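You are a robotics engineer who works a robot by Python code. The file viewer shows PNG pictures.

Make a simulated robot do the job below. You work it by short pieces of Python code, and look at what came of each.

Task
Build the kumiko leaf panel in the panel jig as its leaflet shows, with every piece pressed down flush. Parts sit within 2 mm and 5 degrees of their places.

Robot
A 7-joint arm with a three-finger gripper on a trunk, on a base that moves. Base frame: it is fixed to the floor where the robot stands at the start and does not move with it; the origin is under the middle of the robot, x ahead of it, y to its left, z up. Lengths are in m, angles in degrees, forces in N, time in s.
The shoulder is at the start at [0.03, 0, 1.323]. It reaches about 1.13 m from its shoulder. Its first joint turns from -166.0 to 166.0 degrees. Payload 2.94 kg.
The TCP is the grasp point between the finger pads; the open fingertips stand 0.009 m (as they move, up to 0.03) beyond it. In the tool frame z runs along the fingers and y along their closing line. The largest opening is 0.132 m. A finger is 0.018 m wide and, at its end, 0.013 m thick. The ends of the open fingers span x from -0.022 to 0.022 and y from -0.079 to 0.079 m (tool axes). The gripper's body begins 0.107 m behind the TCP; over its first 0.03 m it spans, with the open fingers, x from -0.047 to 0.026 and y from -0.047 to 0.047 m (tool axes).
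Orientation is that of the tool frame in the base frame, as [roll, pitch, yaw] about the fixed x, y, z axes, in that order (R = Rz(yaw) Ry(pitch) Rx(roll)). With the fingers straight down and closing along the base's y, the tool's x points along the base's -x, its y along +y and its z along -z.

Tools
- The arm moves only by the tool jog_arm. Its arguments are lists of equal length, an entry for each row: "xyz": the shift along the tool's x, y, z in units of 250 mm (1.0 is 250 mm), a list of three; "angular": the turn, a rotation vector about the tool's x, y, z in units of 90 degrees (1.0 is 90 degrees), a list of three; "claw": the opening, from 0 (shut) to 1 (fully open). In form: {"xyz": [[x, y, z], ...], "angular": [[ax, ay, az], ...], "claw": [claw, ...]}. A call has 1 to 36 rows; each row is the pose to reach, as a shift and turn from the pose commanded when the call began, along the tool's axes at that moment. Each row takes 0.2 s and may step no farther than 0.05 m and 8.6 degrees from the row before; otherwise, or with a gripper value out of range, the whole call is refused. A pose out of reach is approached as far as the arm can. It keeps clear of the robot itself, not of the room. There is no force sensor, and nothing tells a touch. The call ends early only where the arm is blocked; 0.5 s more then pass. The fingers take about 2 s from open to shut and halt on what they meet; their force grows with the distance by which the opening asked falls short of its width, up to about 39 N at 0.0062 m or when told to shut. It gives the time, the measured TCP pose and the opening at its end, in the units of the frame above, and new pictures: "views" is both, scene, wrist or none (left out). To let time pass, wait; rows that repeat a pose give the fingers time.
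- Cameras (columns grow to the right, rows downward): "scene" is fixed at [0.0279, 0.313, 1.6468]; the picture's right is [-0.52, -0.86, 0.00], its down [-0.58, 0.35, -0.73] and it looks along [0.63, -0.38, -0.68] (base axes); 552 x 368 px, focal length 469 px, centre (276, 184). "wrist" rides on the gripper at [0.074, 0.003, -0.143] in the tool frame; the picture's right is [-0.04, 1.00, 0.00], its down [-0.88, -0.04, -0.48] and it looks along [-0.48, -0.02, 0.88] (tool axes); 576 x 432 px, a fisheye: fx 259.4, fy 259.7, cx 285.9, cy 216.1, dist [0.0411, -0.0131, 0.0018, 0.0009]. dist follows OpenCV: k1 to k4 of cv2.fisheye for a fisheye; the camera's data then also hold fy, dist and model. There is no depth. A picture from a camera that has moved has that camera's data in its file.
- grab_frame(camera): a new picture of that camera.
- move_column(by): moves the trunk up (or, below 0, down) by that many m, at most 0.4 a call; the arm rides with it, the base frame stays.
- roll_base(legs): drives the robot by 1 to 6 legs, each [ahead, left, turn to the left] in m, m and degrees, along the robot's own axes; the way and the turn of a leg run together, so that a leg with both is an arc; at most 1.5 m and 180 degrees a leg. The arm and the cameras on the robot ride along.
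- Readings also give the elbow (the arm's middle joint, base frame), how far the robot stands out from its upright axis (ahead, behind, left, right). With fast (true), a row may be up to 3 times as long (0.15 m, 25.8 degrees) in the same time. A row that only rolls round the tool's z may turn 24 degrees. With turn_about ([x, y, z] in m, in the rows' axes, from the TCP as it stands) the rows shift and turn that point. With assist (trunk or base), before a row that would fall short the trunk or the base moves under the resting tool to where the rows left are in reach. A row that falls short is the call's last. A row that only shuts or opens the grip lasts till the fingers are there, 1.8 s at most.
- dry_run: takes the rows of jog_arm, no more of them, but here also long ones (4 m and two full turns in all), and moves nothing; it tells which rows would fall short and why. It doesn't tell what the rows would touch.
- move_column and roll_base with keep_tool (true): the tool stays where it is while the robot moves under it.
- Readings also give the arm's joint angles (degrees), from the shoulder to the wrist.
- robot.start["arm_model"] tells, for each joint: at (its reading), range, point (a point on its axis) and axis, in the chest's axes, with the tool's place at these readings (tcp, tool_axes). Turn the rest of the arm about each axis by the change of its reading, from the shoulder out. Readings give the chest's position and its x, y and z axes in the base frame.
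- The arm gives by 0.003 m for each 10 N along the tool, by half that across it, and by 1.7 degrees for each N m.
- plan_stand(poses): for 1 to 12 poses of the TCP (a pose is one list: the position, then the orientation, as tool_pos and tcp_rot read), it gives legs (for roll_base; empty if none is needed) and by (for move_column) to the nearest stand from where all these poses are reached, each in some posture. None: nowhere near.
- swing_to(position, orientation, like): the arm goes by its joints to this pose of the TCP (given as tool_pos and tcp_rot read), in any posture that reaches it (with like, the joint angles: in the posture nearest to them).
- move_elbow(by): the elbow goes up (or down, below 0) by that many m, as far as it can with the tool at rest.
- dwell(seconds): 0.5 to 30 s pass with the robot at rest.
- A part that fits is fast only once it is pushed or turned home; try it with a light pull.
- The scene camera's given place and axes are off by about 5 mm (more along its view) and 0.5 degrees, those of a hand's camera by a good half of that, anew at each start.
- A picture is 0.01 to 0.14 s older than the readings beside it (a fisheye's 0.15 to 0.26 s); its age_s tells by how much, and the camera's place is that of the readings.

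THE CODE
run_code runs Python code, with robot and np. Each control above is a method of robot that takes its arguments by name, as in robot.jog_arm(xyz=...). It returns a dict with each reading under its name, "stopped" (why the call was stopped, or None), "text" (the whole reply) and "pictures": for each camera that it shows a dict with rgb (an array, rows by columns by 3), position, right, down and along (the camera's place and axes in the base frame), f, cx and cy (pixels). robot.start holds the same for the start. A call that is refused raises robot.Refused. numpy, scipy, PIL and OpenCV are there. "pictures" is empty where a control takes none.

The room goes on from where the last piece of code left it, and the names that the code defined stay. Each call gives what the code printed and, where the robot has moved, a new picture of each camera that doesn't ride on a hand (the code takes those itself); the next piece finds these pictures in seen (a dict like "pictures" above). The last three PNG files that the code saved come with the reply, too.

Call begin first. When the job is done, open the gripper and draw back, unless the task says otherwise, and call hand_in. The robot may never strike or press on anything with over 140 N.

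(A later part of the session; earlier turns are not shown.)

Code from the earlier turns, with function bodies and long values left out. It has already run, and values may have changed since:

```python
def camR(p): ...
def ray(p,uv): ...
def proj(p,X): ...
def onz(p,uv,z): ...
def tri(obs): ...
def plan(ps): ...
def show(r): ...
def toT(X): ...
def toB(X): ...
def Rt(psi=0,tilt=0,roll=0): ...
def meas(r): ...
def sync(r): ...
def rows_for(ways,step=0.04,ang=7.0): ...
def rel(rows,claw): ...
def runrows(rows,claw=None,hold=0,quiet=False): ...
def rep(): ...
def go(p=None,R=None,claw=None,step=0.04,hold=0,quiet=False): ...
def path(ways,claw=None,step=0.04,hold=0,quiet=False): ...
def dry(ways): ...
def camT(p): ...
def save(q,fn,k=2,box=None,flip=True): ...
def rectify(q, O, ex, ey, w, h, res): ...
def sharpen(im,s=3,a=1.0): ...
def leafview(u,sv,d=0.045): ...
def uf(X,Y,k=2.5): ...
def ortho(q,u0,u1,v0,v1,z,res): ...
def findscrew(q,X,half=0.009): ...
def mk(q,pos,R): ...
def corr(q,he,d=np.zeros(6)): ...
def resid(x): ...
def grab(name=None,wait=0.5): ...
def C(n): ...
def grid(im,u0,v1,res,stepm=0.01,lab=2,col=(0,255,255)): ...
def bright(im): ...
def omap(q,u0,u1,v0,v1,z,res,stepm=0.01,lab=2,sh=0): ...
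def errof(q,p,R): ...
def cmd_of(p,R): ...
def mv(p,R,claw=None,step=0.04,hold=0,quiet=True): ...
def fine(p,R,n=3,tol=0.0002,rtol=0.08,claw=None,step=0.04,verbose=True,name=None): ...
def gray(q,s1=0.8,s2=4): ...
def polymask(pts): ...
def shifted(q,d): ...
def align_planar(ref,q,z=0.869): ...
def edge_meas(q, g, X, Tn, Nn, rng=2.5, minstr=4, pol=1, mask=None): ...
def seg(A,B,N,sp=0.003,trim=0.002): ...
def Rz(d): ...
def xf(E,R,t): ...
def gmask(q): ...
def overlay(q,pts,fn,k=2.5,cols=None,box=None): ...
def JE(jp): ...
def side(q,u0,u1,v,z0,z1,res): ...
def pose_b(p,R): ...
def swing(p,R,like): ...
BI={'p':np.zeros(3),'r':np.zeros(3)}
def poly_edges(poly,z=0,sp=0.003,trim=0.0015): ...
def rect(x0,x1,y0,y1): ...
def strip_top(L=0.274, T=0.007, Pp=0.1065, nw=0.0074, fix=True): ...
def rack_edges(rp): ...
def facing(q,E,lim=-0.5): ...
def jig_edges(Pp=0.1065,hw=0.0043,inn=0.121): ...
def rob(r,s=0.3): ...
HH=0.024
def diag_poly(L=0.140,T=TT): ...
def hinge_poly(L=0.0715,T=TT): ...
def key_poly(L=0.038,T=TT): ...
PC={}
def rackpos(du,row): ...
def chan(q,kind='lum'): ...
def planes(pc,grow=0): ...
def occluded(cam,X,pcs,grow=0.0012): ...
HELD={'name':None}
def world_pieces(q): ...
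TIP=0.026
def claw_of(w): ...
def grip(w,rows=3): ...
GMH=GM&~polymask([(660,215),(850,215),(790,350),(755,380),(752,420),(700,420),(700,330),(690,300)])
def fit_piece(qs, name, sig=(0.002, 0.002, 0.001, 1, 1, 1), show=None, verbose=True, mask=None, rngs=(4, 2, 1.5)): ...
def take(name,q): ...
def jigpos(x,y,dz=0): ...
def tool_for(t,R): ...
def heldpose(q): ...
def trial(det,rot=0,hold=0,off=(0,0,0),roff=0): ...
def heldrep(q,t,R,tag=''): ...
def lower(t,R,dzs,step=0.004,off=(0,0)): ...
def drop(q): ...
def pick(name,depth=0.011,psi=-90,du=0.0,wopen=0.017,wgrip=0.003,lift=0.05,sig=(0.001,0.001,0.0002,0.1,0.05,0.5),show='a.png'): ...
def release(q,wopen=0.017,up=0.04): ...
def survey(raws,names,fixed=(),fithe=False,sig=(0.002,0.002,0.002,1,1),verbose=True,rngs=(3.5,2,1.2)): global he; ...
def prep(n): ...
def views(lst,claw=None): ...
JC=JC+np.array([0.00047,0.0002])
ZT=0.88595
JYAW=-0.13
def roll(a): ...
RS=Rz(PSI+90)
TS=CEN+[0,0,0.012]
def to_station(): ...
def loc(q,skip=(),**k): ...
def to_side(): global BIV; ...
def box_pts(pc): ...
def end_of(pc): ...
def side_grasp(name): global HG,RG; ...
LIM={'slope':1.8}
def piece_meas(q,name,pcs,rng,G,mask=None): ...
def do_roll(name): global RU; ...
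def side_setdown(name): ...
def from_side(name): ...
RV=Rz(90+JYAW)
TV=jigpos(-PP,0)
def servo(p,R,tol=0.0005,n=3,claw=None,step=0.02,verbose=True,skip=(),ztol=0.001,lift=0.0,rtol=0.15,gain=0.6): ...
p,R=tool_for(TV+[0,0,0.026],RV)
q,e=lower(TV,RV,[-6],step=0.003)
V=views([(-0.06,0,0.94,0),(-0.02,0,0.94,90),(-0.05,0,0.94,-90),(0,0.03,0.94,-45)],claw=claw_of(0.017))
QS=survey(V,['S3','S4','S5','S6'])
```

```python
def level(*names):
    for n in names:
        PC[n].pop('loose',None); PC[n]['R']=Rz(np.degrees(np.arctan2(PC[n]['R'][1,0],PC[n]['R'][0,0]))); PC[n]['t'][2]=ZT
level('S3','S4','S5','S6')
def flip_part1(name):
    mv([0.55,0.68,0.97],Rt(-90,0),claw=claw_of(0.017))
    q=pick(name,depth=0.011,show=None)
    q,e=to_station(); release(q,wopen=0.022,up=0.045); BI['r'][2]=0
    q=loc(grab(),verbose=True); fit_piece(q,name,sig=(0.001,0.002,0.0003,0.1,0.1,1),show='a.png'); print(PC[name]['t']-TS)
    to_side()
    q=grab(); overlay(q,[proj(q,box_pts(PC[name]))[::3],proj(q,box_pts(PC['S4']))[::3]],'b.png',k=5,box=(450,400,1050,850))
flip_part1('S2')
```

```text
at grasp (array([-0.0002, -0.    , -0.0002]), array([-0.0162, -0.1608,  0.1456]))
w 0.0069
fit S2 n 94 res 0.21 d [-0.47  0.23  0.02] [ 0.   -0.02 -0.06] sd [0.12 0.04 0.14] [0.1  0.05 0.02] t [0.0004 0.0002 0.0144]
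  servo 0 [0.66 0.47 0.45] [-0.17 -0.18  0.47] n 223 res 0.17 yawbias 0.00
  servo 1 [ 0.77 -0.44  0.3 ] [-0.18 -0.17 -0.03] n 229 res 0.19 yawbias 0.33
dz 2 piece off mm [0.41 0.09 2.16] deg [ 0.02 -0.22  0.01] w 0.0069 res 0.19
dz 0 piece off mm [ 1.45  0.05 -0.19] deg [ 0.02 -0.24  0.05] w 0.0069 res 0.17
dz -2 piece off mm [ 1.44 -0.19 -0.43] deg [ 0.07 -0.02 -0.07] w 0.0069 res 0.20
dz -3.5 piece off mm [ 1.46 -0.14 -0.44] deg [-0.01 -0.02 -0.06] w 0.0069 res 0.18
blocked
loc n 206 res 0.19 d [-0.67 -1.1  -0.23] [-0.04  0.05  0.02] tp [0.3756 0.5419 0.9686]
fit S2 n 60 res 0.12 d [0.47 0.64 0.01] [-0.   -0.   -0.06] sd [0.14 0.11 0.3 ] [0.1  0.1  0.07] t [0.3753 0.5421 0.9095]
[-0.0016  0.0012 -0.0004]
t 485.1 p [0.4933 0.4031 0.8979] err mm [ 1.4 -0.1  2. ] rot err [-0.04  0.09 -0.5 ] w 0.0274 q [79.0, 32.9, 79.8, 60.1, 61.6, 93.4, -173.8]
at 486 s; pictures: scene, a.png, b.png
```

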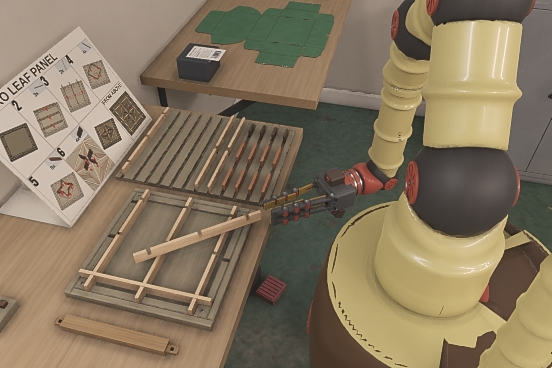

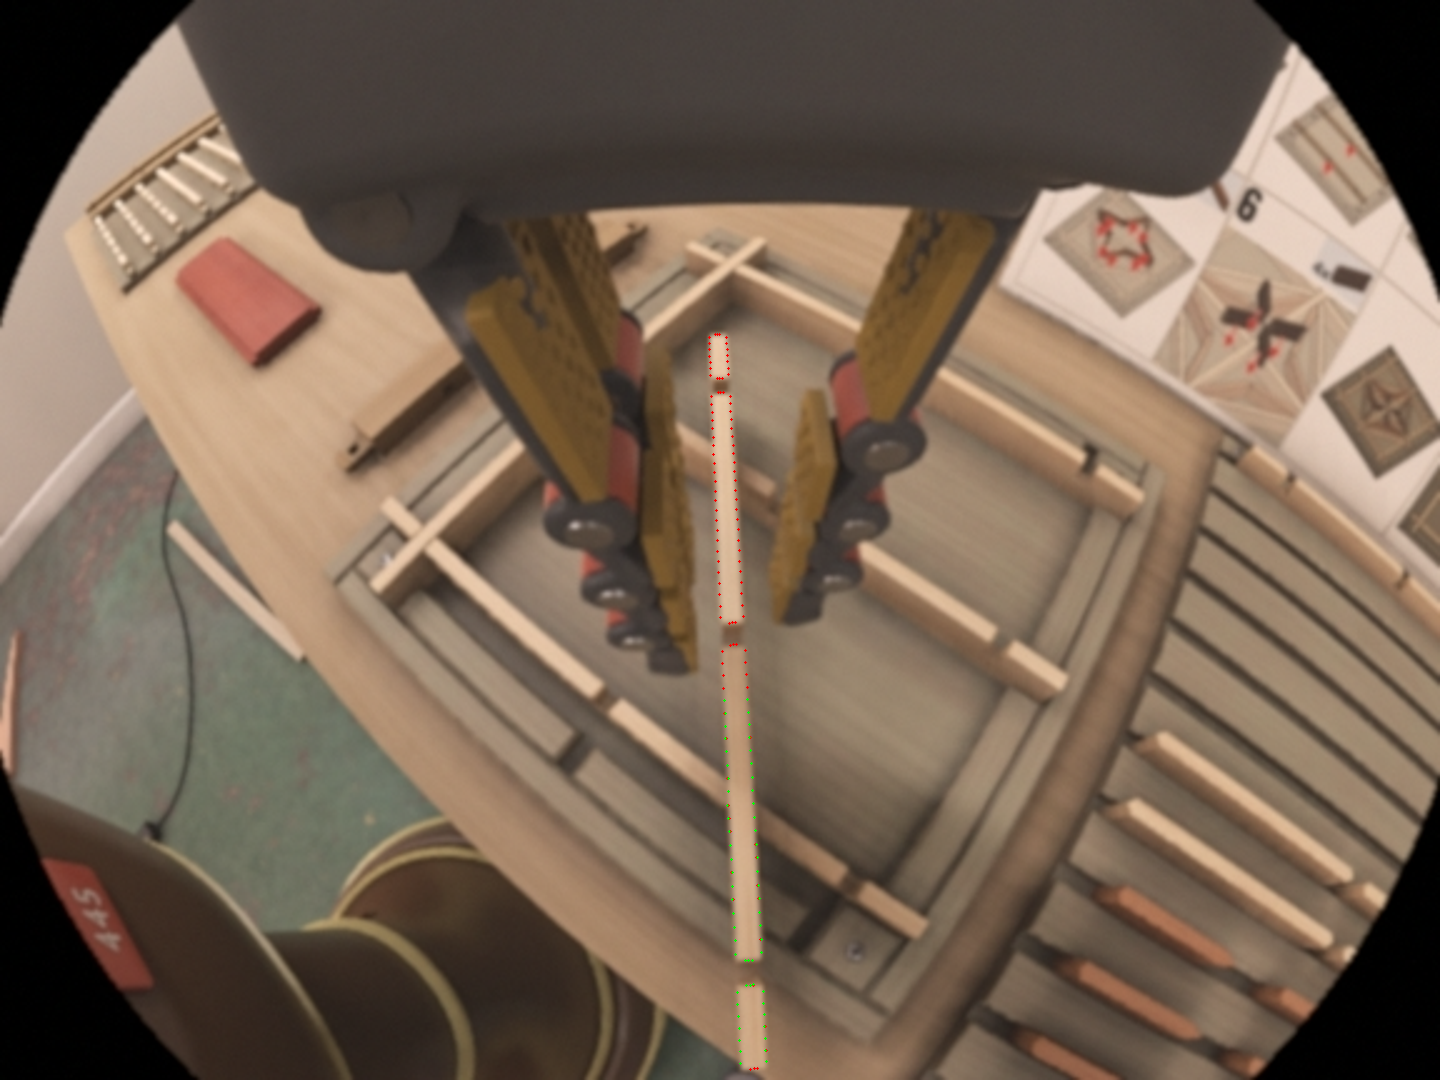

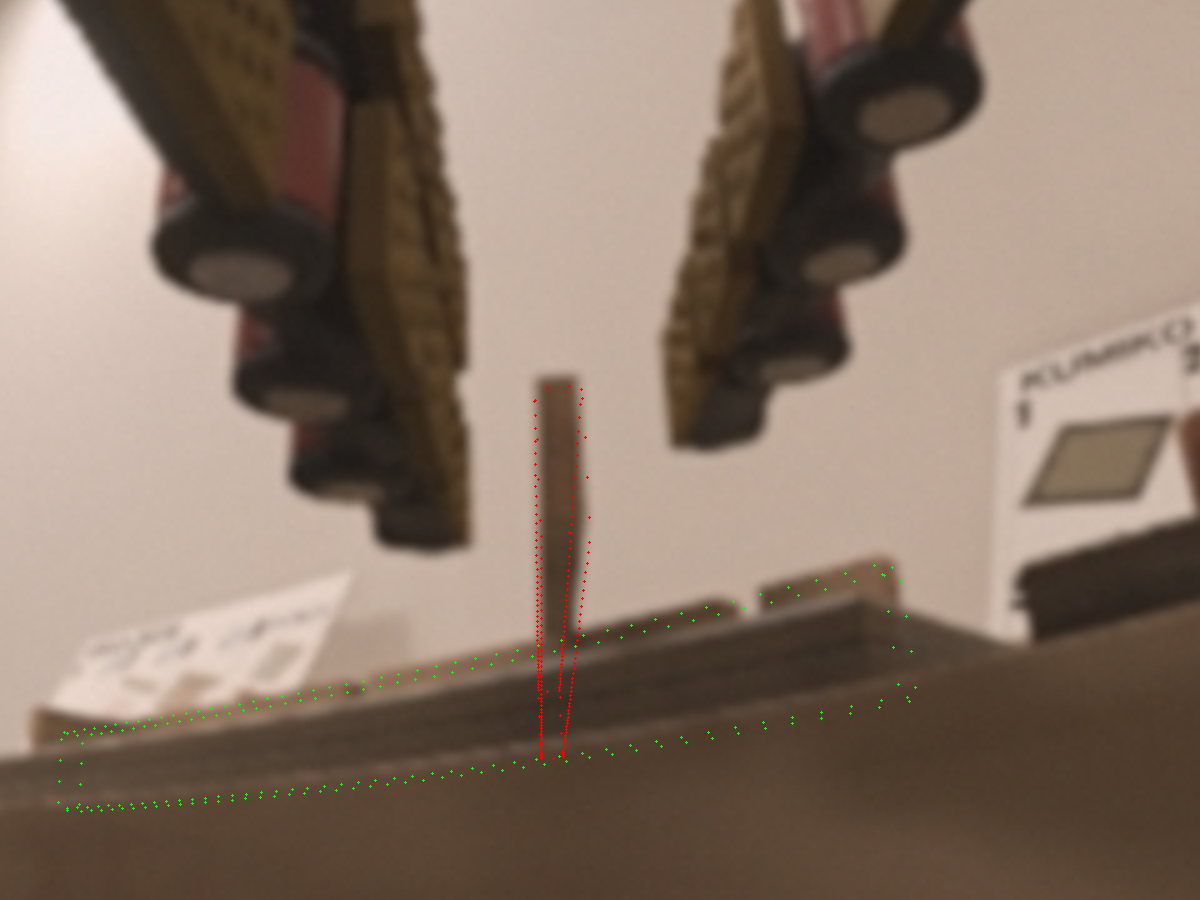

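```python
def flip_part2(name):
    q=side_grasp(name); rep()
    grip(0.013,2); grip(-0.001,4); q=grab(wait=0.7); print(q['w'],errof(q,HG,RG))
    take(name,q); HELD['t'][1]=0.0003; print(HELD['t'])
    mv(HG+[0,0,0.01],RG,step=0.004); mv(HG+[0,0,0.05],RG,step=0.015); rep()
    q=grab(); overlay(q,[proj(q,box_pts(world_pieces(q)[name]))[::3]],'a.png',k=5,box=(450,400,1050,850))
    assert 0.005<q['w']<0.009
    do_roll(name)
    mv(HG+[0,0,0.008],RU,step=0.012)
    LIM['slope']=6; q=loc(grab(),verbose=True); LIM['slope']=1.8; heldrep(q,TS,RS)
    overlay(q,[proj(q,box_pts(world_pieces(q)[name]))[::3],proj(q,box_pts(PC['S4']))[::3]],'b.png',k=5,box=(450,400,1050,850))
flip_part2('S2')
```

```text
approach err (array([ 0.0019, -0.0006, -0.0014]), array([ 0.0465, -0.1561,  0.282 ]))
t 487.9 p [0.4646 0.4344 0.8982] err mm [ 0.2 -0.4  2.7] rot err [-0.06  0.08 -0.28] w 0.0274 q [73.6, 29.0, 86.0, 58.3, 67.0, 92.7, -173.8]
0.0069 (array([ 0.0017, -0.001 , -0.0013]), array([ 0.1421, -0.2781,  0.277 ]))
[-0.0106  0.0003  0.1386]
t 493.4 p [0.4651 0.4351 0.9472] err mm [0.7 0.3 1.7] rot err [-0.27  0.14 -0.28] w 0.0069 q [73.5, 20.9, 87.1, 63.2, 67.2, 93.4, -171.7]
t 500.0 p [0.4667 0.4352 0.9463] err mm [2.3 0.3 0.8] rot err [-0.04  0.2  -0.38] w 0.0069 q [73.6, 38.1, 57.4, 86.5, 66.9, 89.2, -2.0]
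[0.0134 0.0002 0.1386]
loc n 155 res 0.19 d [ 0.21 -0.28 -0.74] [-0.03 -0.   -0.01] tp [0.4635 0.4339 0.9053]
 piece off mm [0.94 1.02 8.77] deg [-0.04 -0.02 -0.55] w 0.0069 res 0.19
at 502 s; pictures: scene, a.png, b.png
```

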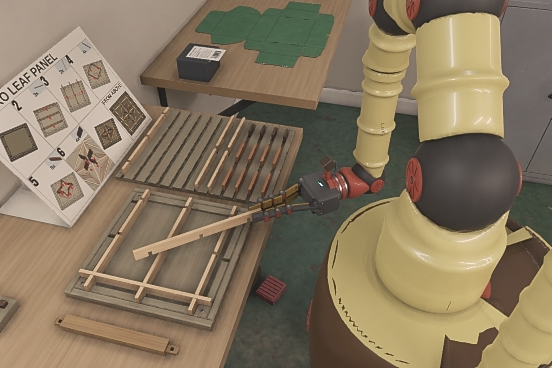

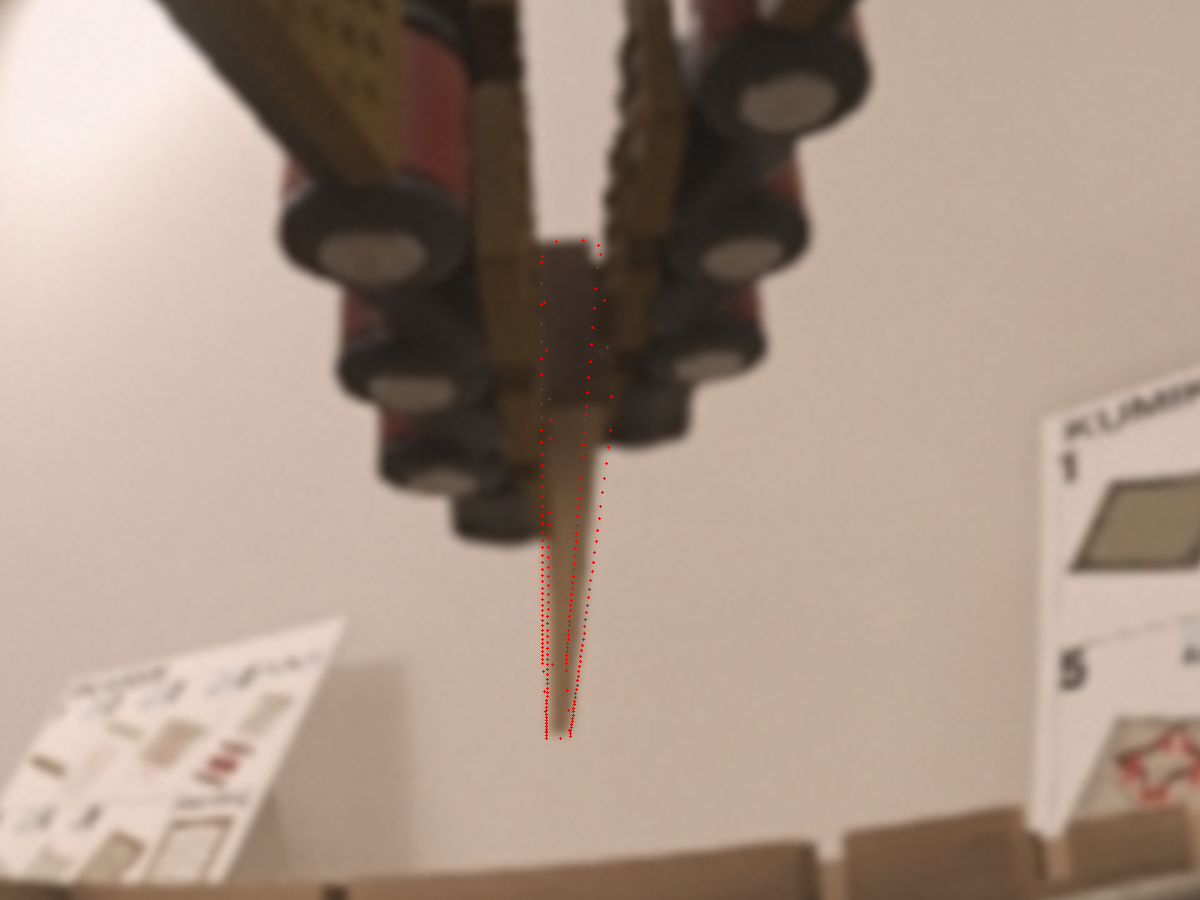

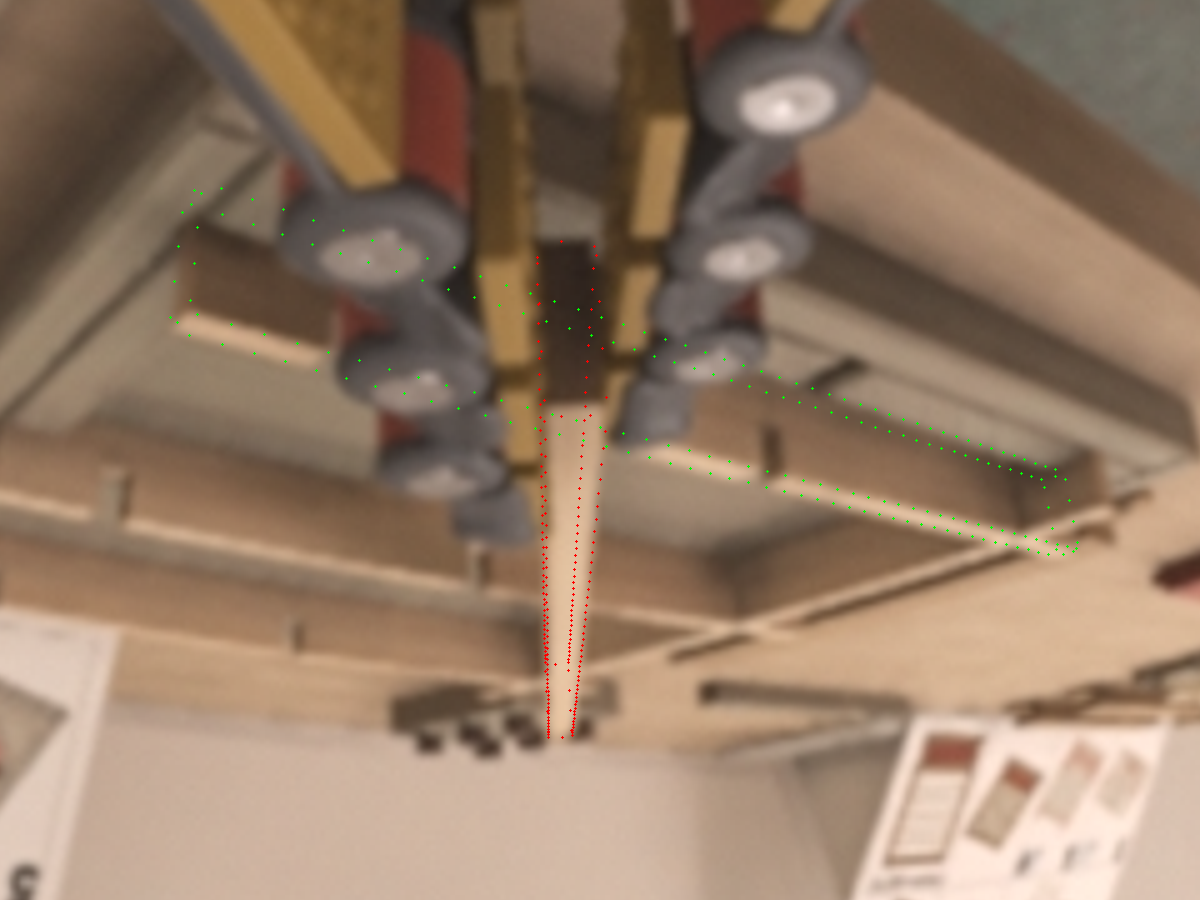

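```python
HELD['t'][0]=0.0122; HELD['t'][2]=0.140
q=side_setdown('S2')
overlay(q,[proj(q,box_pts(PC['S2']))[::3],proj(q,box_pts(PC['S4']))[::3]],'c.png',k=5,box=(450,400,1050,850))
from_side('S2')
def relook(name):
    PC[name]['R']=Rz(np.degrees(np.arctan2(PC[name]['R'][1,0],PC[name]['R'][0,0]))); PC[name]['t'][2]=ZT+HH-0.0003
    Rg=Rt(-140,0); t=PC[name]['t']+PC[name]['R']@np.array([-0.035,0,0])
    mv(t+[0,0,TIP+0.02],Rg); q=loc(grab(),verbose=True); fit_piece(q,name,sig=(0.002,0.002,0.0002,0.1,0.05,1),show='b.png',mask=GMH)
relook('S2')
```

```text
piece off mm [1.29 0.54 3.33] deg [-0.02  0.09 -0.53] w 0.0069 res 0.17
 piece off mm [ 2.97  0.24 -0.03] deg [ 0.01 -0.07 -0.58] w 0.0069 res 0.20
t 514.1 p [0.3967 0.524  0.99  ] err mm [1.9 1.6 1.8] rot err [-0.26  0.31 -0.1 ] w 0.0189 q [18.2, 16.1, 18.9, 122.2, 0.7, 22.9, 121.2]
loc n 362 res 0.16 d [-1.01  0.03  0.59] [ 0.01  0.02 -0.02] tp [0.3561 0.5678 0.9639]
loc n 309 res 0.17 d [-0.53 -0.27  0.36] [0.06 0.   0.  ] tp [0.4172 0.5761 0.9654]
fit S2 n 188 res 0.36 d [1.98 0.34 0.05] [ 0.01 -0.22  0.09] sd [0.19 0.04 0.23] [0.1  0.15 0.02] t [0.3763 0.5418 0.91  ]
[-0.0006  0.0008  0.0001]
loc n 362 res 0.17 d [ 0.71 -0.2  -0.59] [-0.01 -0.02 -0.09] tp [0.3528 0.5682 0.9563]
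fit S2 n 83 res 0.14 d [ 0.26 -0.03 -0.03] [ 0.   -0.   -0.06] sd [0.15 0.04 0.2 ] [0.1  0.05 0.03] t [0.3765 0.5415 0.9096]
at 523 s; pictures: scene, c.png, a.png, b.png
```

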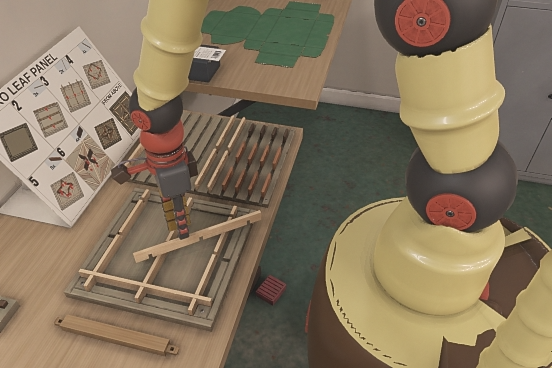

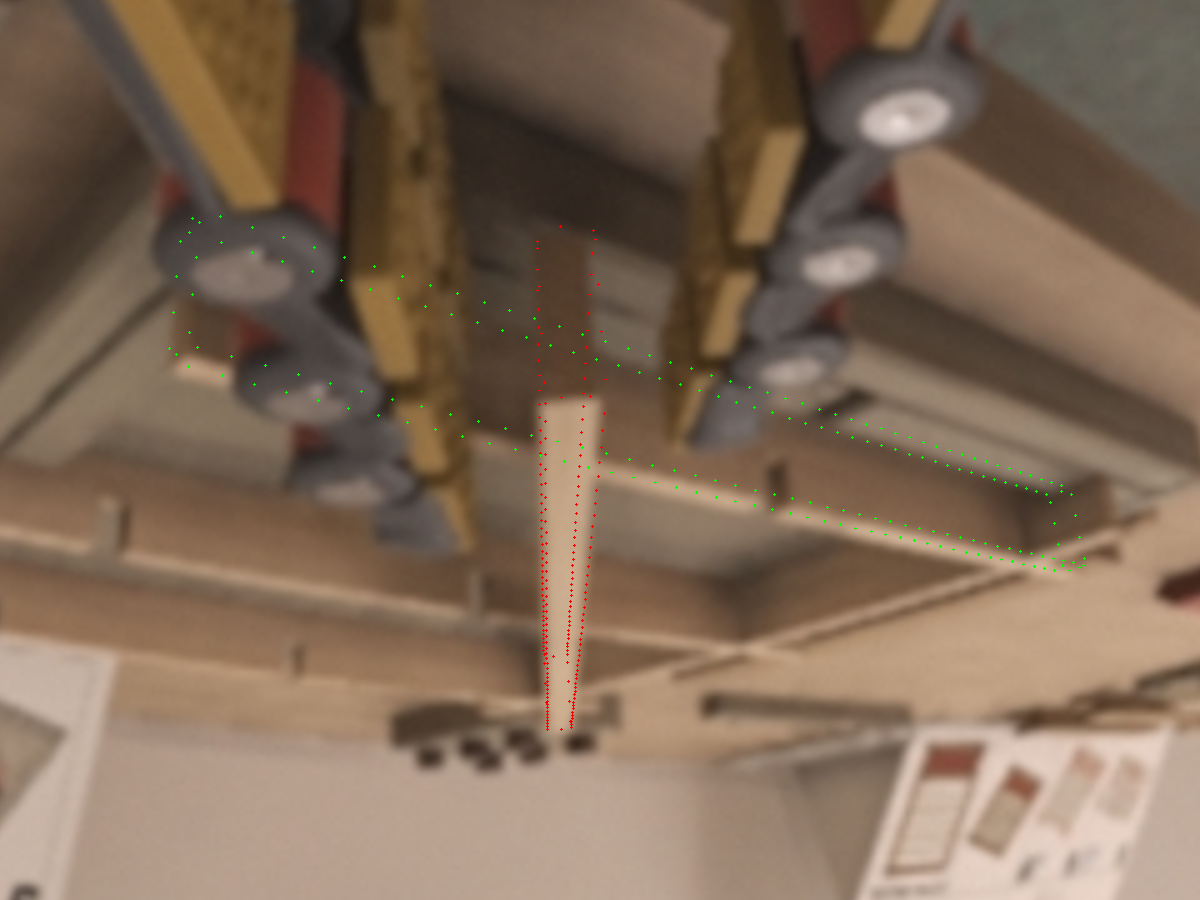

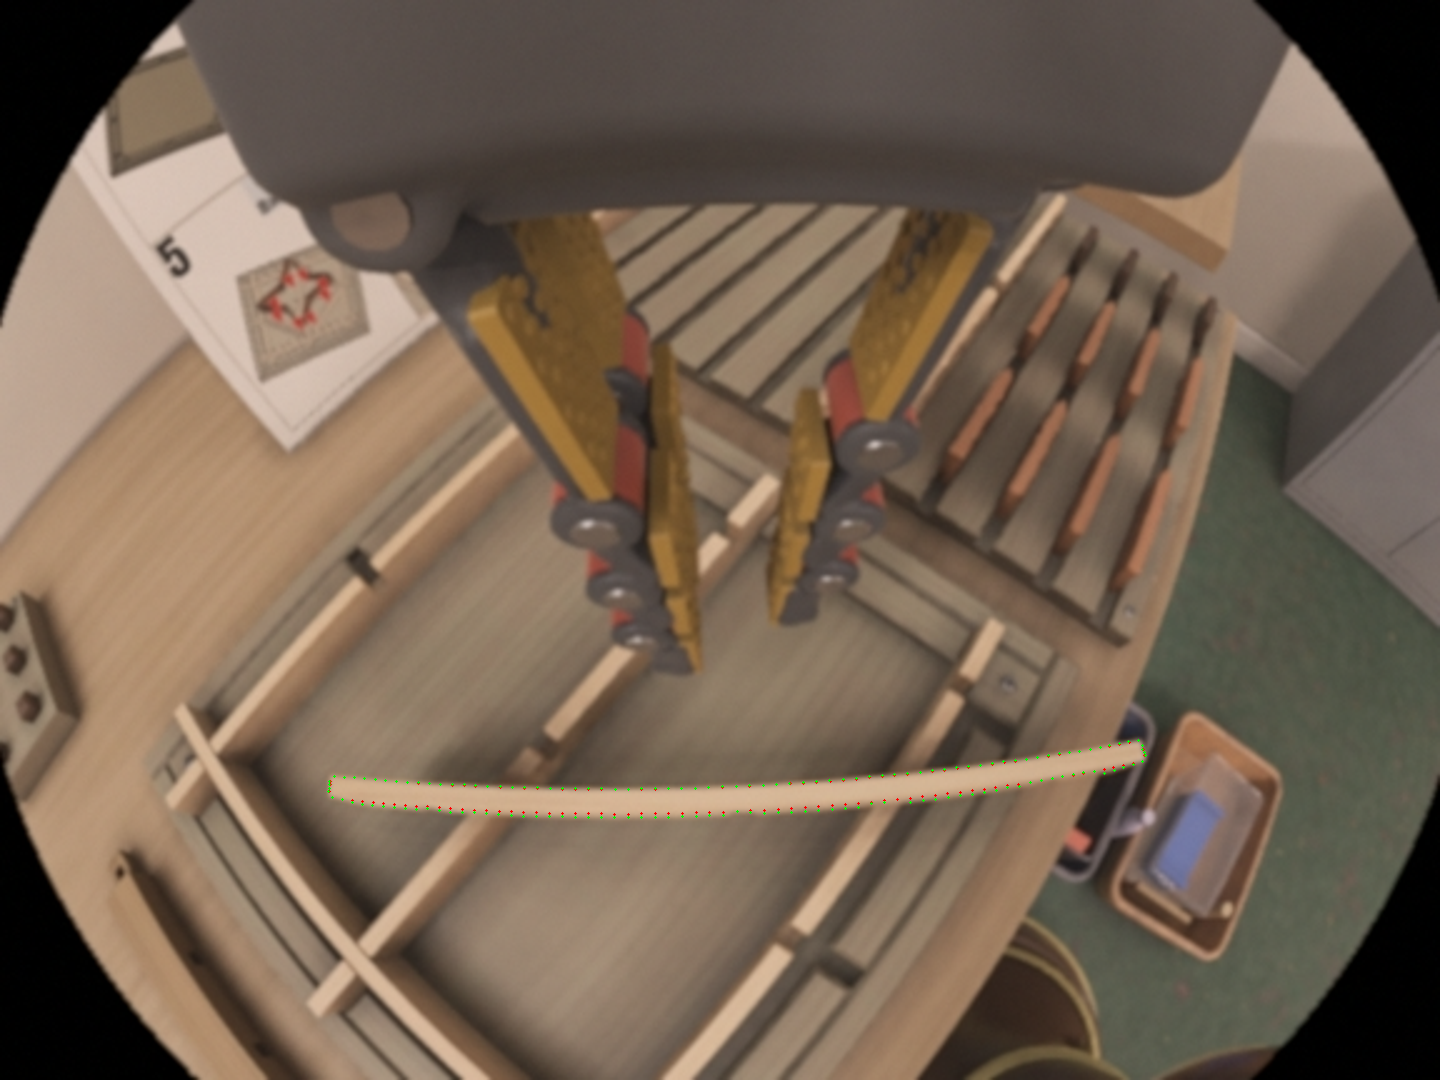

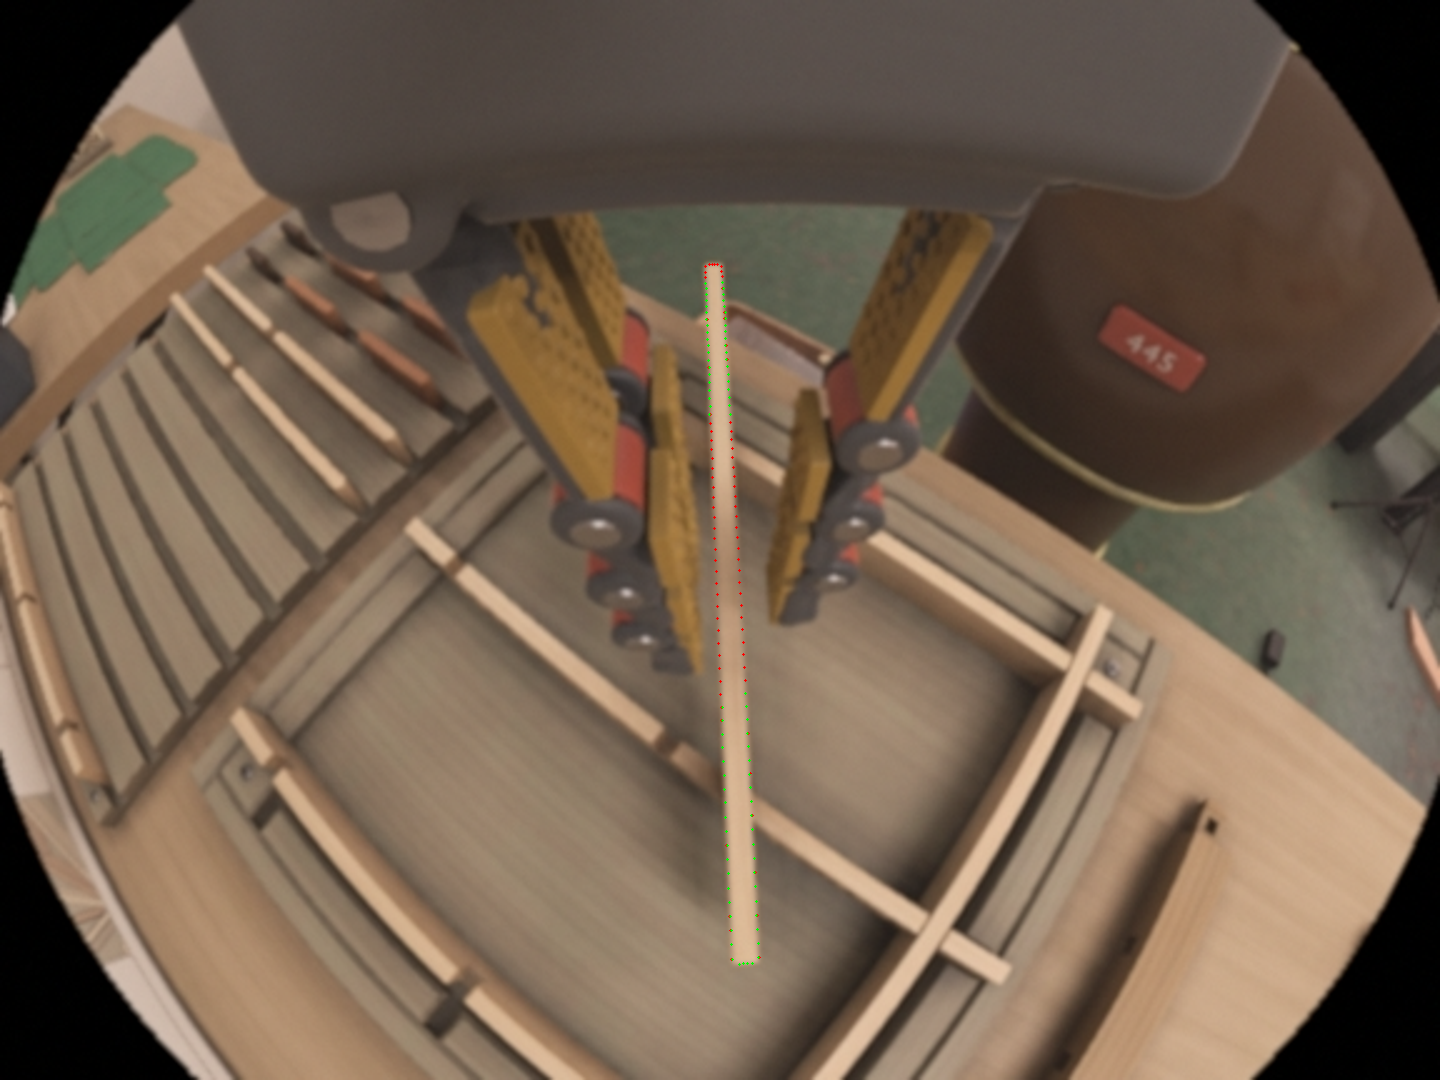

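```python
def insert_vert(name,x):
    global TV
    q=pick(name,depth=0.011,du=-0.035,wopen=0.02,wgrip=0.0015,lift=0.03)
    TV=jigpos(x,0.0003); BI['r'][2]=0.3
    p,R=tool_for(TV+[0,0,0.05],RV); mv(p,R)
    p,R=tool_for(TV+[0,0,0.027],RV); q=servo(p,R,tol=0.00035,n=8,rtol=0.1); heldrep(q,TV,RV)
    q,e=lower(TV,RV,[22,19,15,12,9,6],step=0.003); save(q,'b.png',2.5); return q,e
q,e=insert_vert('S2',0)
```

```text
at grasp (array([ 0.0005, -0.0002,  0.0002]), array([ 0.0588,  0.213 , -0.0202]))
w 0.0067
fit S2 n 93 res 0.20 d [-0.17  0.04 -0.05] [ 0.   -0.01  0.06] sd [0.13 0.04 0.2 ] [0.1  0.05 0.02] t [-0.0353  0.0001  0.0153]
  servo 0 [-0.06 -0.03  0.17] [-0.09 -0.24 -0.24] n 299 res 0.16 yawbias 0.30
  servo 1 [-0.31 -0.1   0.37] [ 0.06 -0.19  0.04] n 299 res 0.17 yawbias 0.13
 piece off mm [ 0.09 -0.29 26.6 ] deg [ 0.19  0.06 -0.04] w 0.0067 res 0.17
dz 22 piece off mm [-0.31 -0.47 21.8 ] deg [ 0.24  0.   -0.05] w 0.0067 res 0.16
dz 19 piece off mm [-0.   -0.66 18.84] deg [ 0.3   0.03 -0.04] w 0.0067 res 0.15
dz 15 piece off mm [-0.02 -0.2  14.91] deg [ 0.16 -0.02 -0.07] w 0.0067 res 0.18
dz 12 piece off mm [-0.   -0.51 11.65] deg [ 0.33  0.02 -0.03] w 0.0067 res 0.15
dz 9 piece off mm [-0.02 -0.43  8.4 ] deg [ 0.23 -0.01 -0.03] w 0.0067 res 0.16
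dz 6 piece off mm [-0.03 -0.48  5.83] deg [ 0.23 -0.04 -0.03] w 0.0067 res 0.16
at 551 s; pictures: scene, a.png, b.png
```

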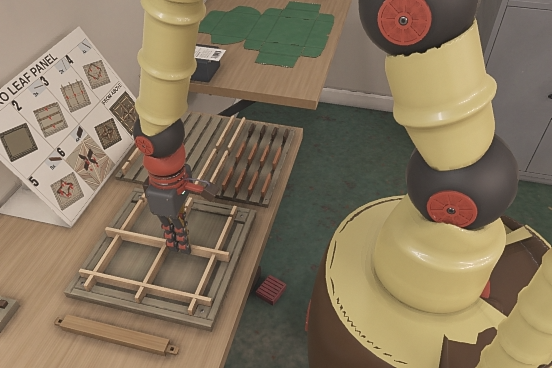

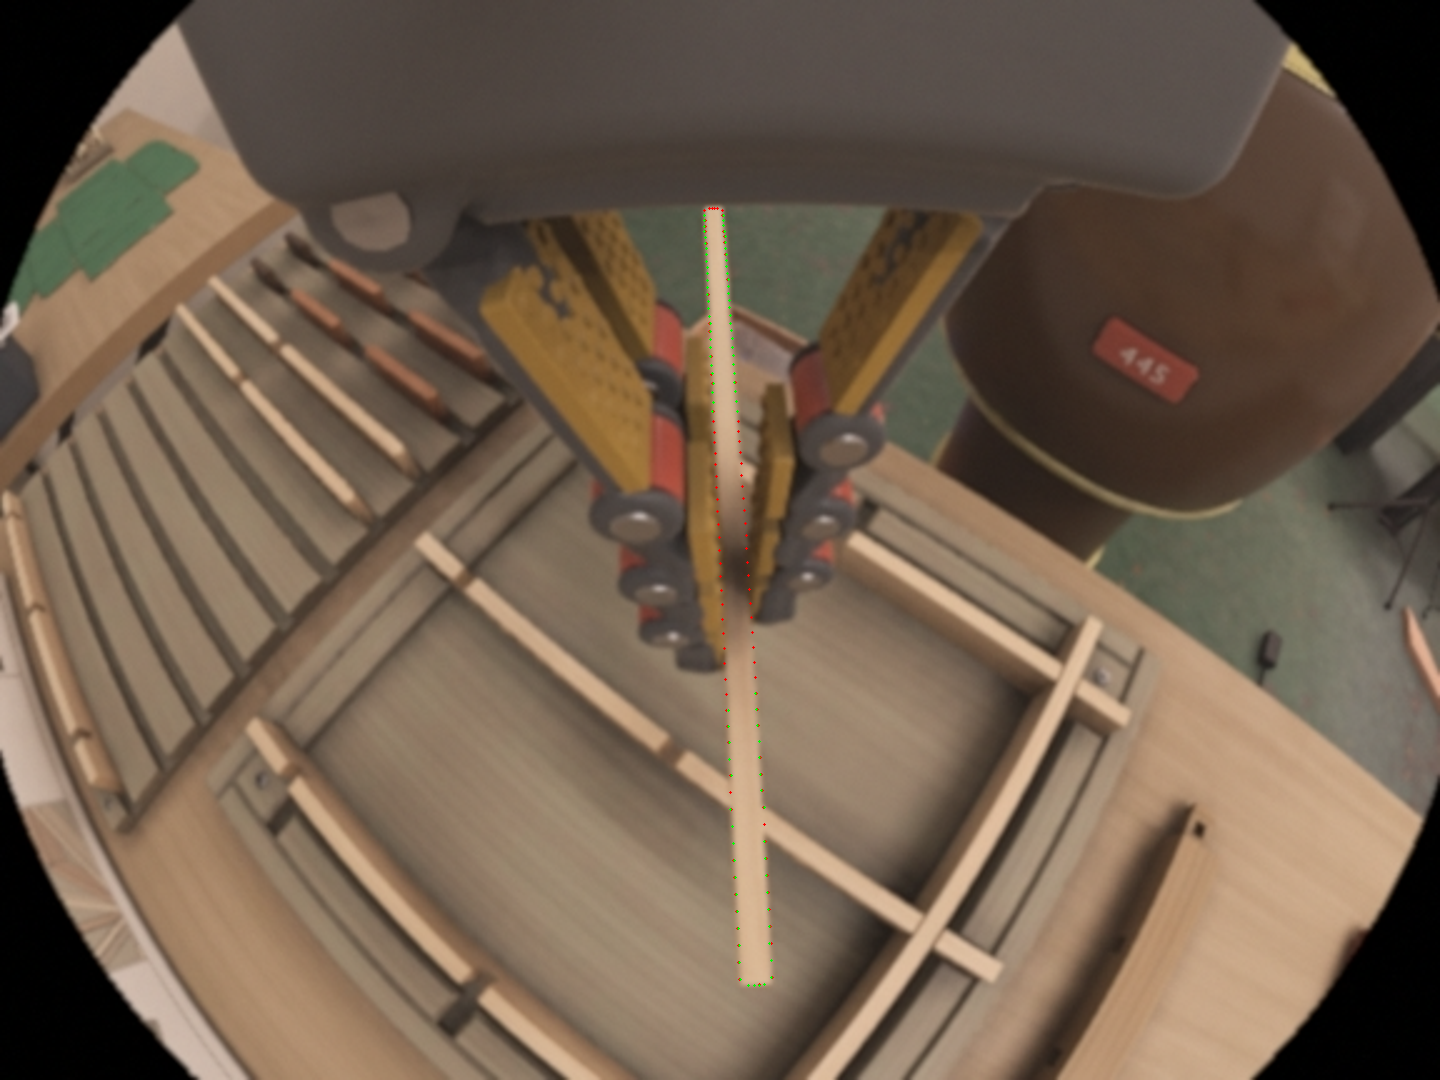

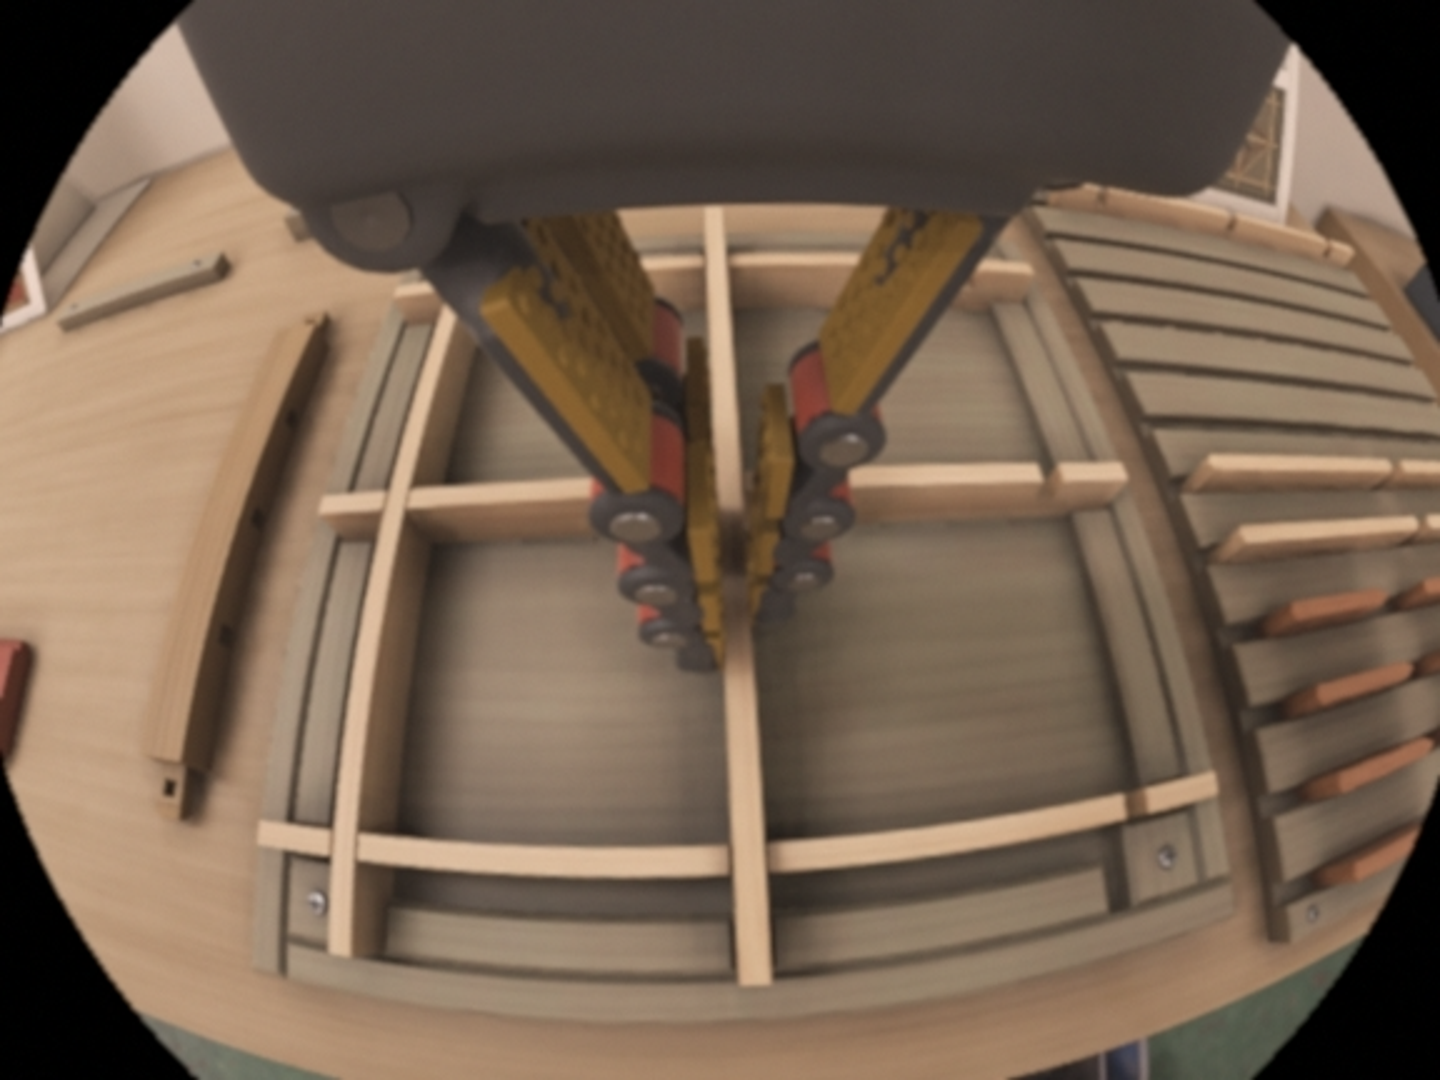

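```python
def finish_vert(name):
    for dz in(3,0,-3,-6): q,e=lower(TV,RV,[dz],step=0.003)
    release(q); BI['r'][2]=0
    PC[name]['t']=TV.copy(); PC[name]['R']=RV.copy()
    V=views([(0.02,0,0.94,0),(-0.02,0,0.94,90),(0.03,0,0.94,-90),(0,0.03,0.94,-45)],claw=claw_of(0.017))
    names=[n for n in PC if PC[n]['t'][0]<0.52]
    QS=survey(V,names); save(QS[2],'a.png',2.5); level(*names); return V
V2=finish_vert('S2')
```

```text
dz 3 piece off mm [-0.25 -0.41  3.82] deg [ 0.18 -0.46  0.  ] w 0.0067 res 0.17
dz 0 piece off mm [-0.37 -0.33  2.12] deg [ 0.1  -0.43 -0.01] w 0.0067 res 0.19
dz -3 piece off mm [-0.36 -0.33  2.01] deg [ 0.1  -0.38 -0.01] w 0.0067 res 0.19
blocked
dz -6 piece off mm [-0.11 -0.45 -0.98] deg [0.22 0.25 0.01] w 0.0067 res 0.17
blocked
res 0.15 n 1798
   S2 jig xyz mm [0.77 0.75 0.75] yaw 90.00 slope -0.06
   S3 jig xyz mm [-105.63    0.57    0.53] yaw 90.02 slope -0.01
   S4 jig xyz mm [   0.05 -105.79    0.54] yaw 0.18 slope 0.31
   S5 jig xyz mm [0.13 0.51 0.39] yaw -0.04 slope 0.42
   S6 jig xyz mm [  0.37 107.44  -0.19] yaw -0.21 slope 0.40
at 573 s; pictures: scene, a.png
```

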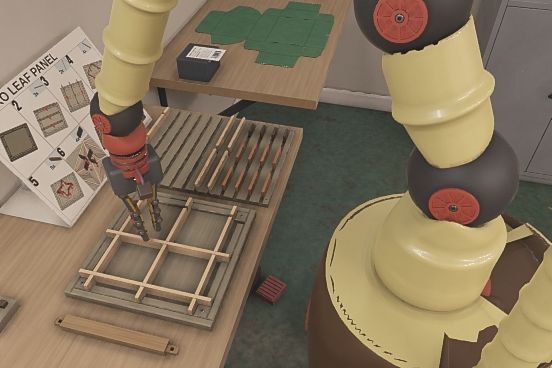

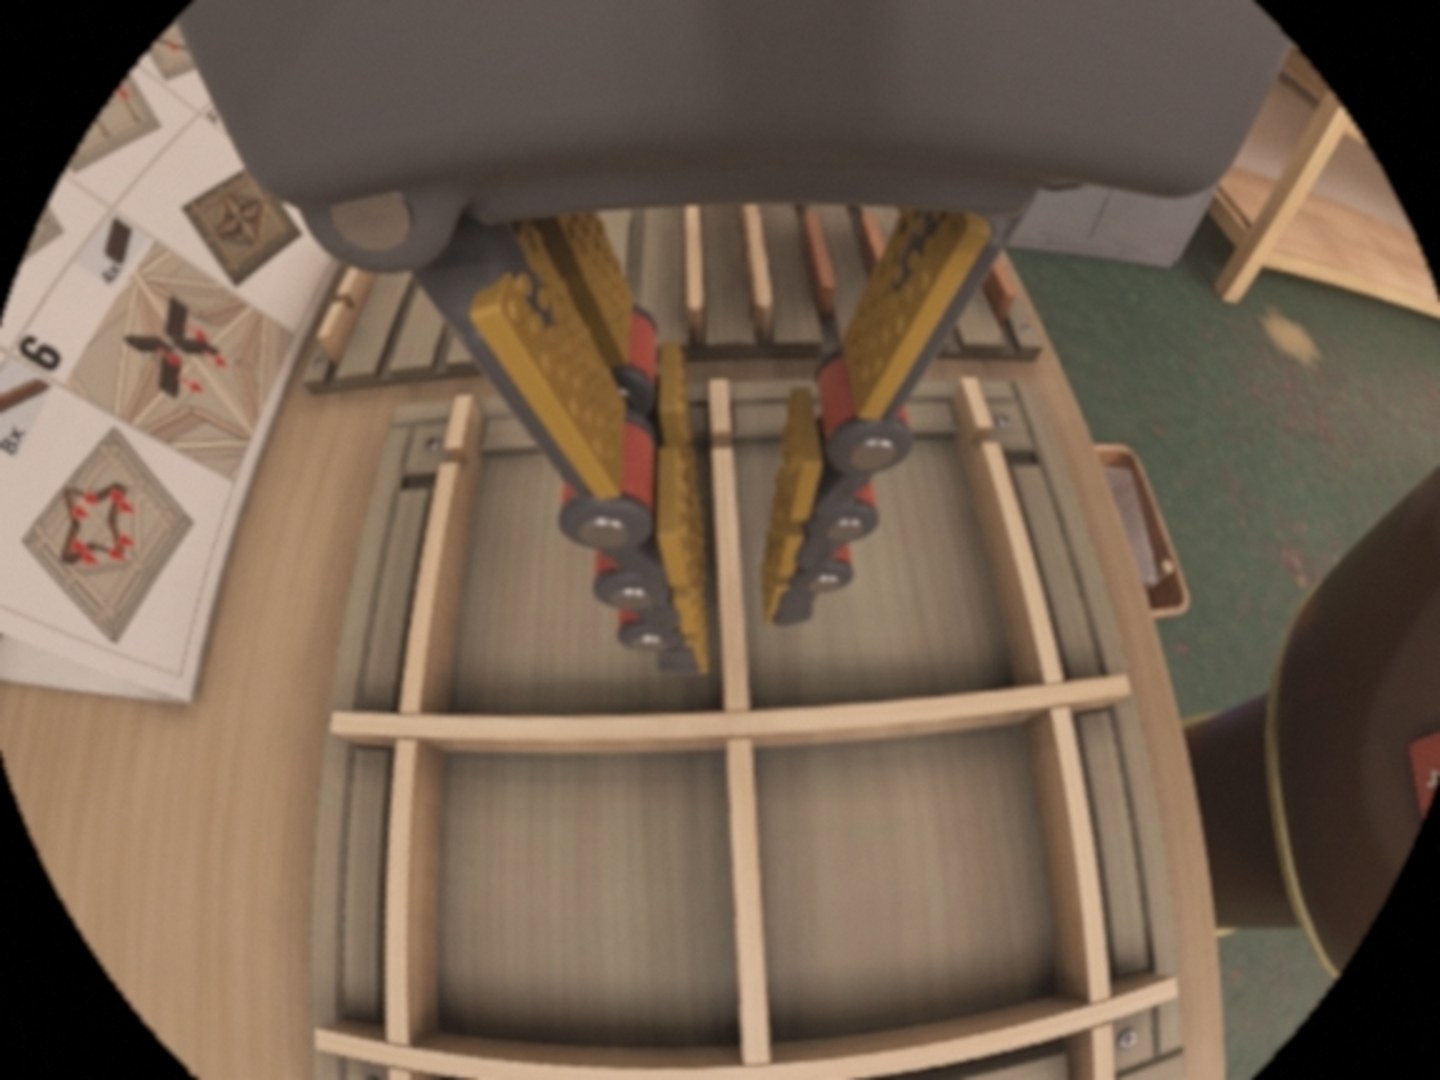

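```python
NOMXY={'S4':(0,-0.1065),'S5':(0,0),'S6':(0,0.1065),'S3':(-0.1065,0),'S2':(0,0),'S1':(0.1065,0)}
def regauge():
    ns=[n for n in NOMXY if PC[n]['t'][0]<0.52]
    d=np.mean([PC[n]['t']-jigpos(*NOMXY[n]) for n in ns],0)
    yw=np.mean([((np.degrees(np.arctan2(PC[n]['R'][1,0],PC[n]['R'][0,0]))-JYAW+45)%90-45) for n in ns]); c=np.r_[JC,ZT]
    for n in PC:
        if PC[n]['t'][0]<0.52: PC[n]['t']=c+Rz(-yw)@(PC[n]['t']-d-c); PC[n]['R']=Rz(-yw)@PC[n]['R']
    print('regauge',d*1000,yw)
regauge()
for n in('S2','S3','S4','S5','S6'): prep(n)
flip_part1('S1')
```

```text
regauge [0.4402 0.6981 0.    ] -0.007828665050806195
   S2 jig xyz mm [0.33 0.05 0.  ] yaw 90.01 slope 0.00
   S3 jig xyz mm [-106.06   -0.14    0.  ] yaw 90.03 slope 0.00
   S4 jig xyz mm [  -0.37 -106.49    0.  ] yaw 0.19 slope 0.00
   S5 jig xyz mm [-0.31 -0.19  0.  ] yaw -0.03 slope 0.00
   S6 jig xyz mm [ -0.09 106.75   0.  ] yaw -0.20 slope 0.00
at grasp (array([-0.0002, -0.0002, -0.0001]), array([ 0.2789, -0.1788,  0.0077]))
w 0.0072
fit S1 n 94 res 0.25 d [1.06 0.92 0.27] [ 0.   -0.04 -0.22] sd [0.12 0.04 0.14] [0.1  0.05 0.03] t [-0.0003  0.0002  0.0158]
  servo 0 [ 0.66 -1.14  0.29] [ 0.15 -0.09  0.28] n 235 res 0.19 yawbias 0.00
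  servo 1 [ 0.24 -0.43 -0.23] [ 0.14 -0.05  0.28] n 231 res 0.19 yawbias 0.00
dz 2 piece off mm [0.36 0.69 1.89] deg [ 0.15  0.05 -0.3 ] w 0.0068 res 0.20
dz 0 piece off mm [0.49 0.52 1.43] deg [ 0.1  -0.11 -0.31] w 0.0068 res 0.19
dz -2 piece off mm [0.47 0.48 1.39] deg [ 0.13 -0.13 -0.28] w 0.0068 res 0.18
blocked
loc n 208 res 0.21 d [ 0.58  0.45 -1.64] [-0.01  0.02  0.05] tp [0.3763 0.5412 0.9729]
fit S1 n 63 res 0.14 d [ 0.88 -0.24 -0.03] [ 0.   -0.   -0.07] sd [0.13 0.11 0.29] [0.1  0.1  0.08] t [0.3758 0.5418 0.9113]
[-0.0011  0.0009  0.0014]
t 612.5 p [0.4934 0.4033 0.8974] err mm [1.5 0.2 1.4] rot err [-0.01  0.2  -0.3 ] w 0.0271 q [78.8, 33.8, 79.8, 59.3, 61.5, 93.5, -173.8]
at 613 s; pictures: scene, a.png, b.png
```

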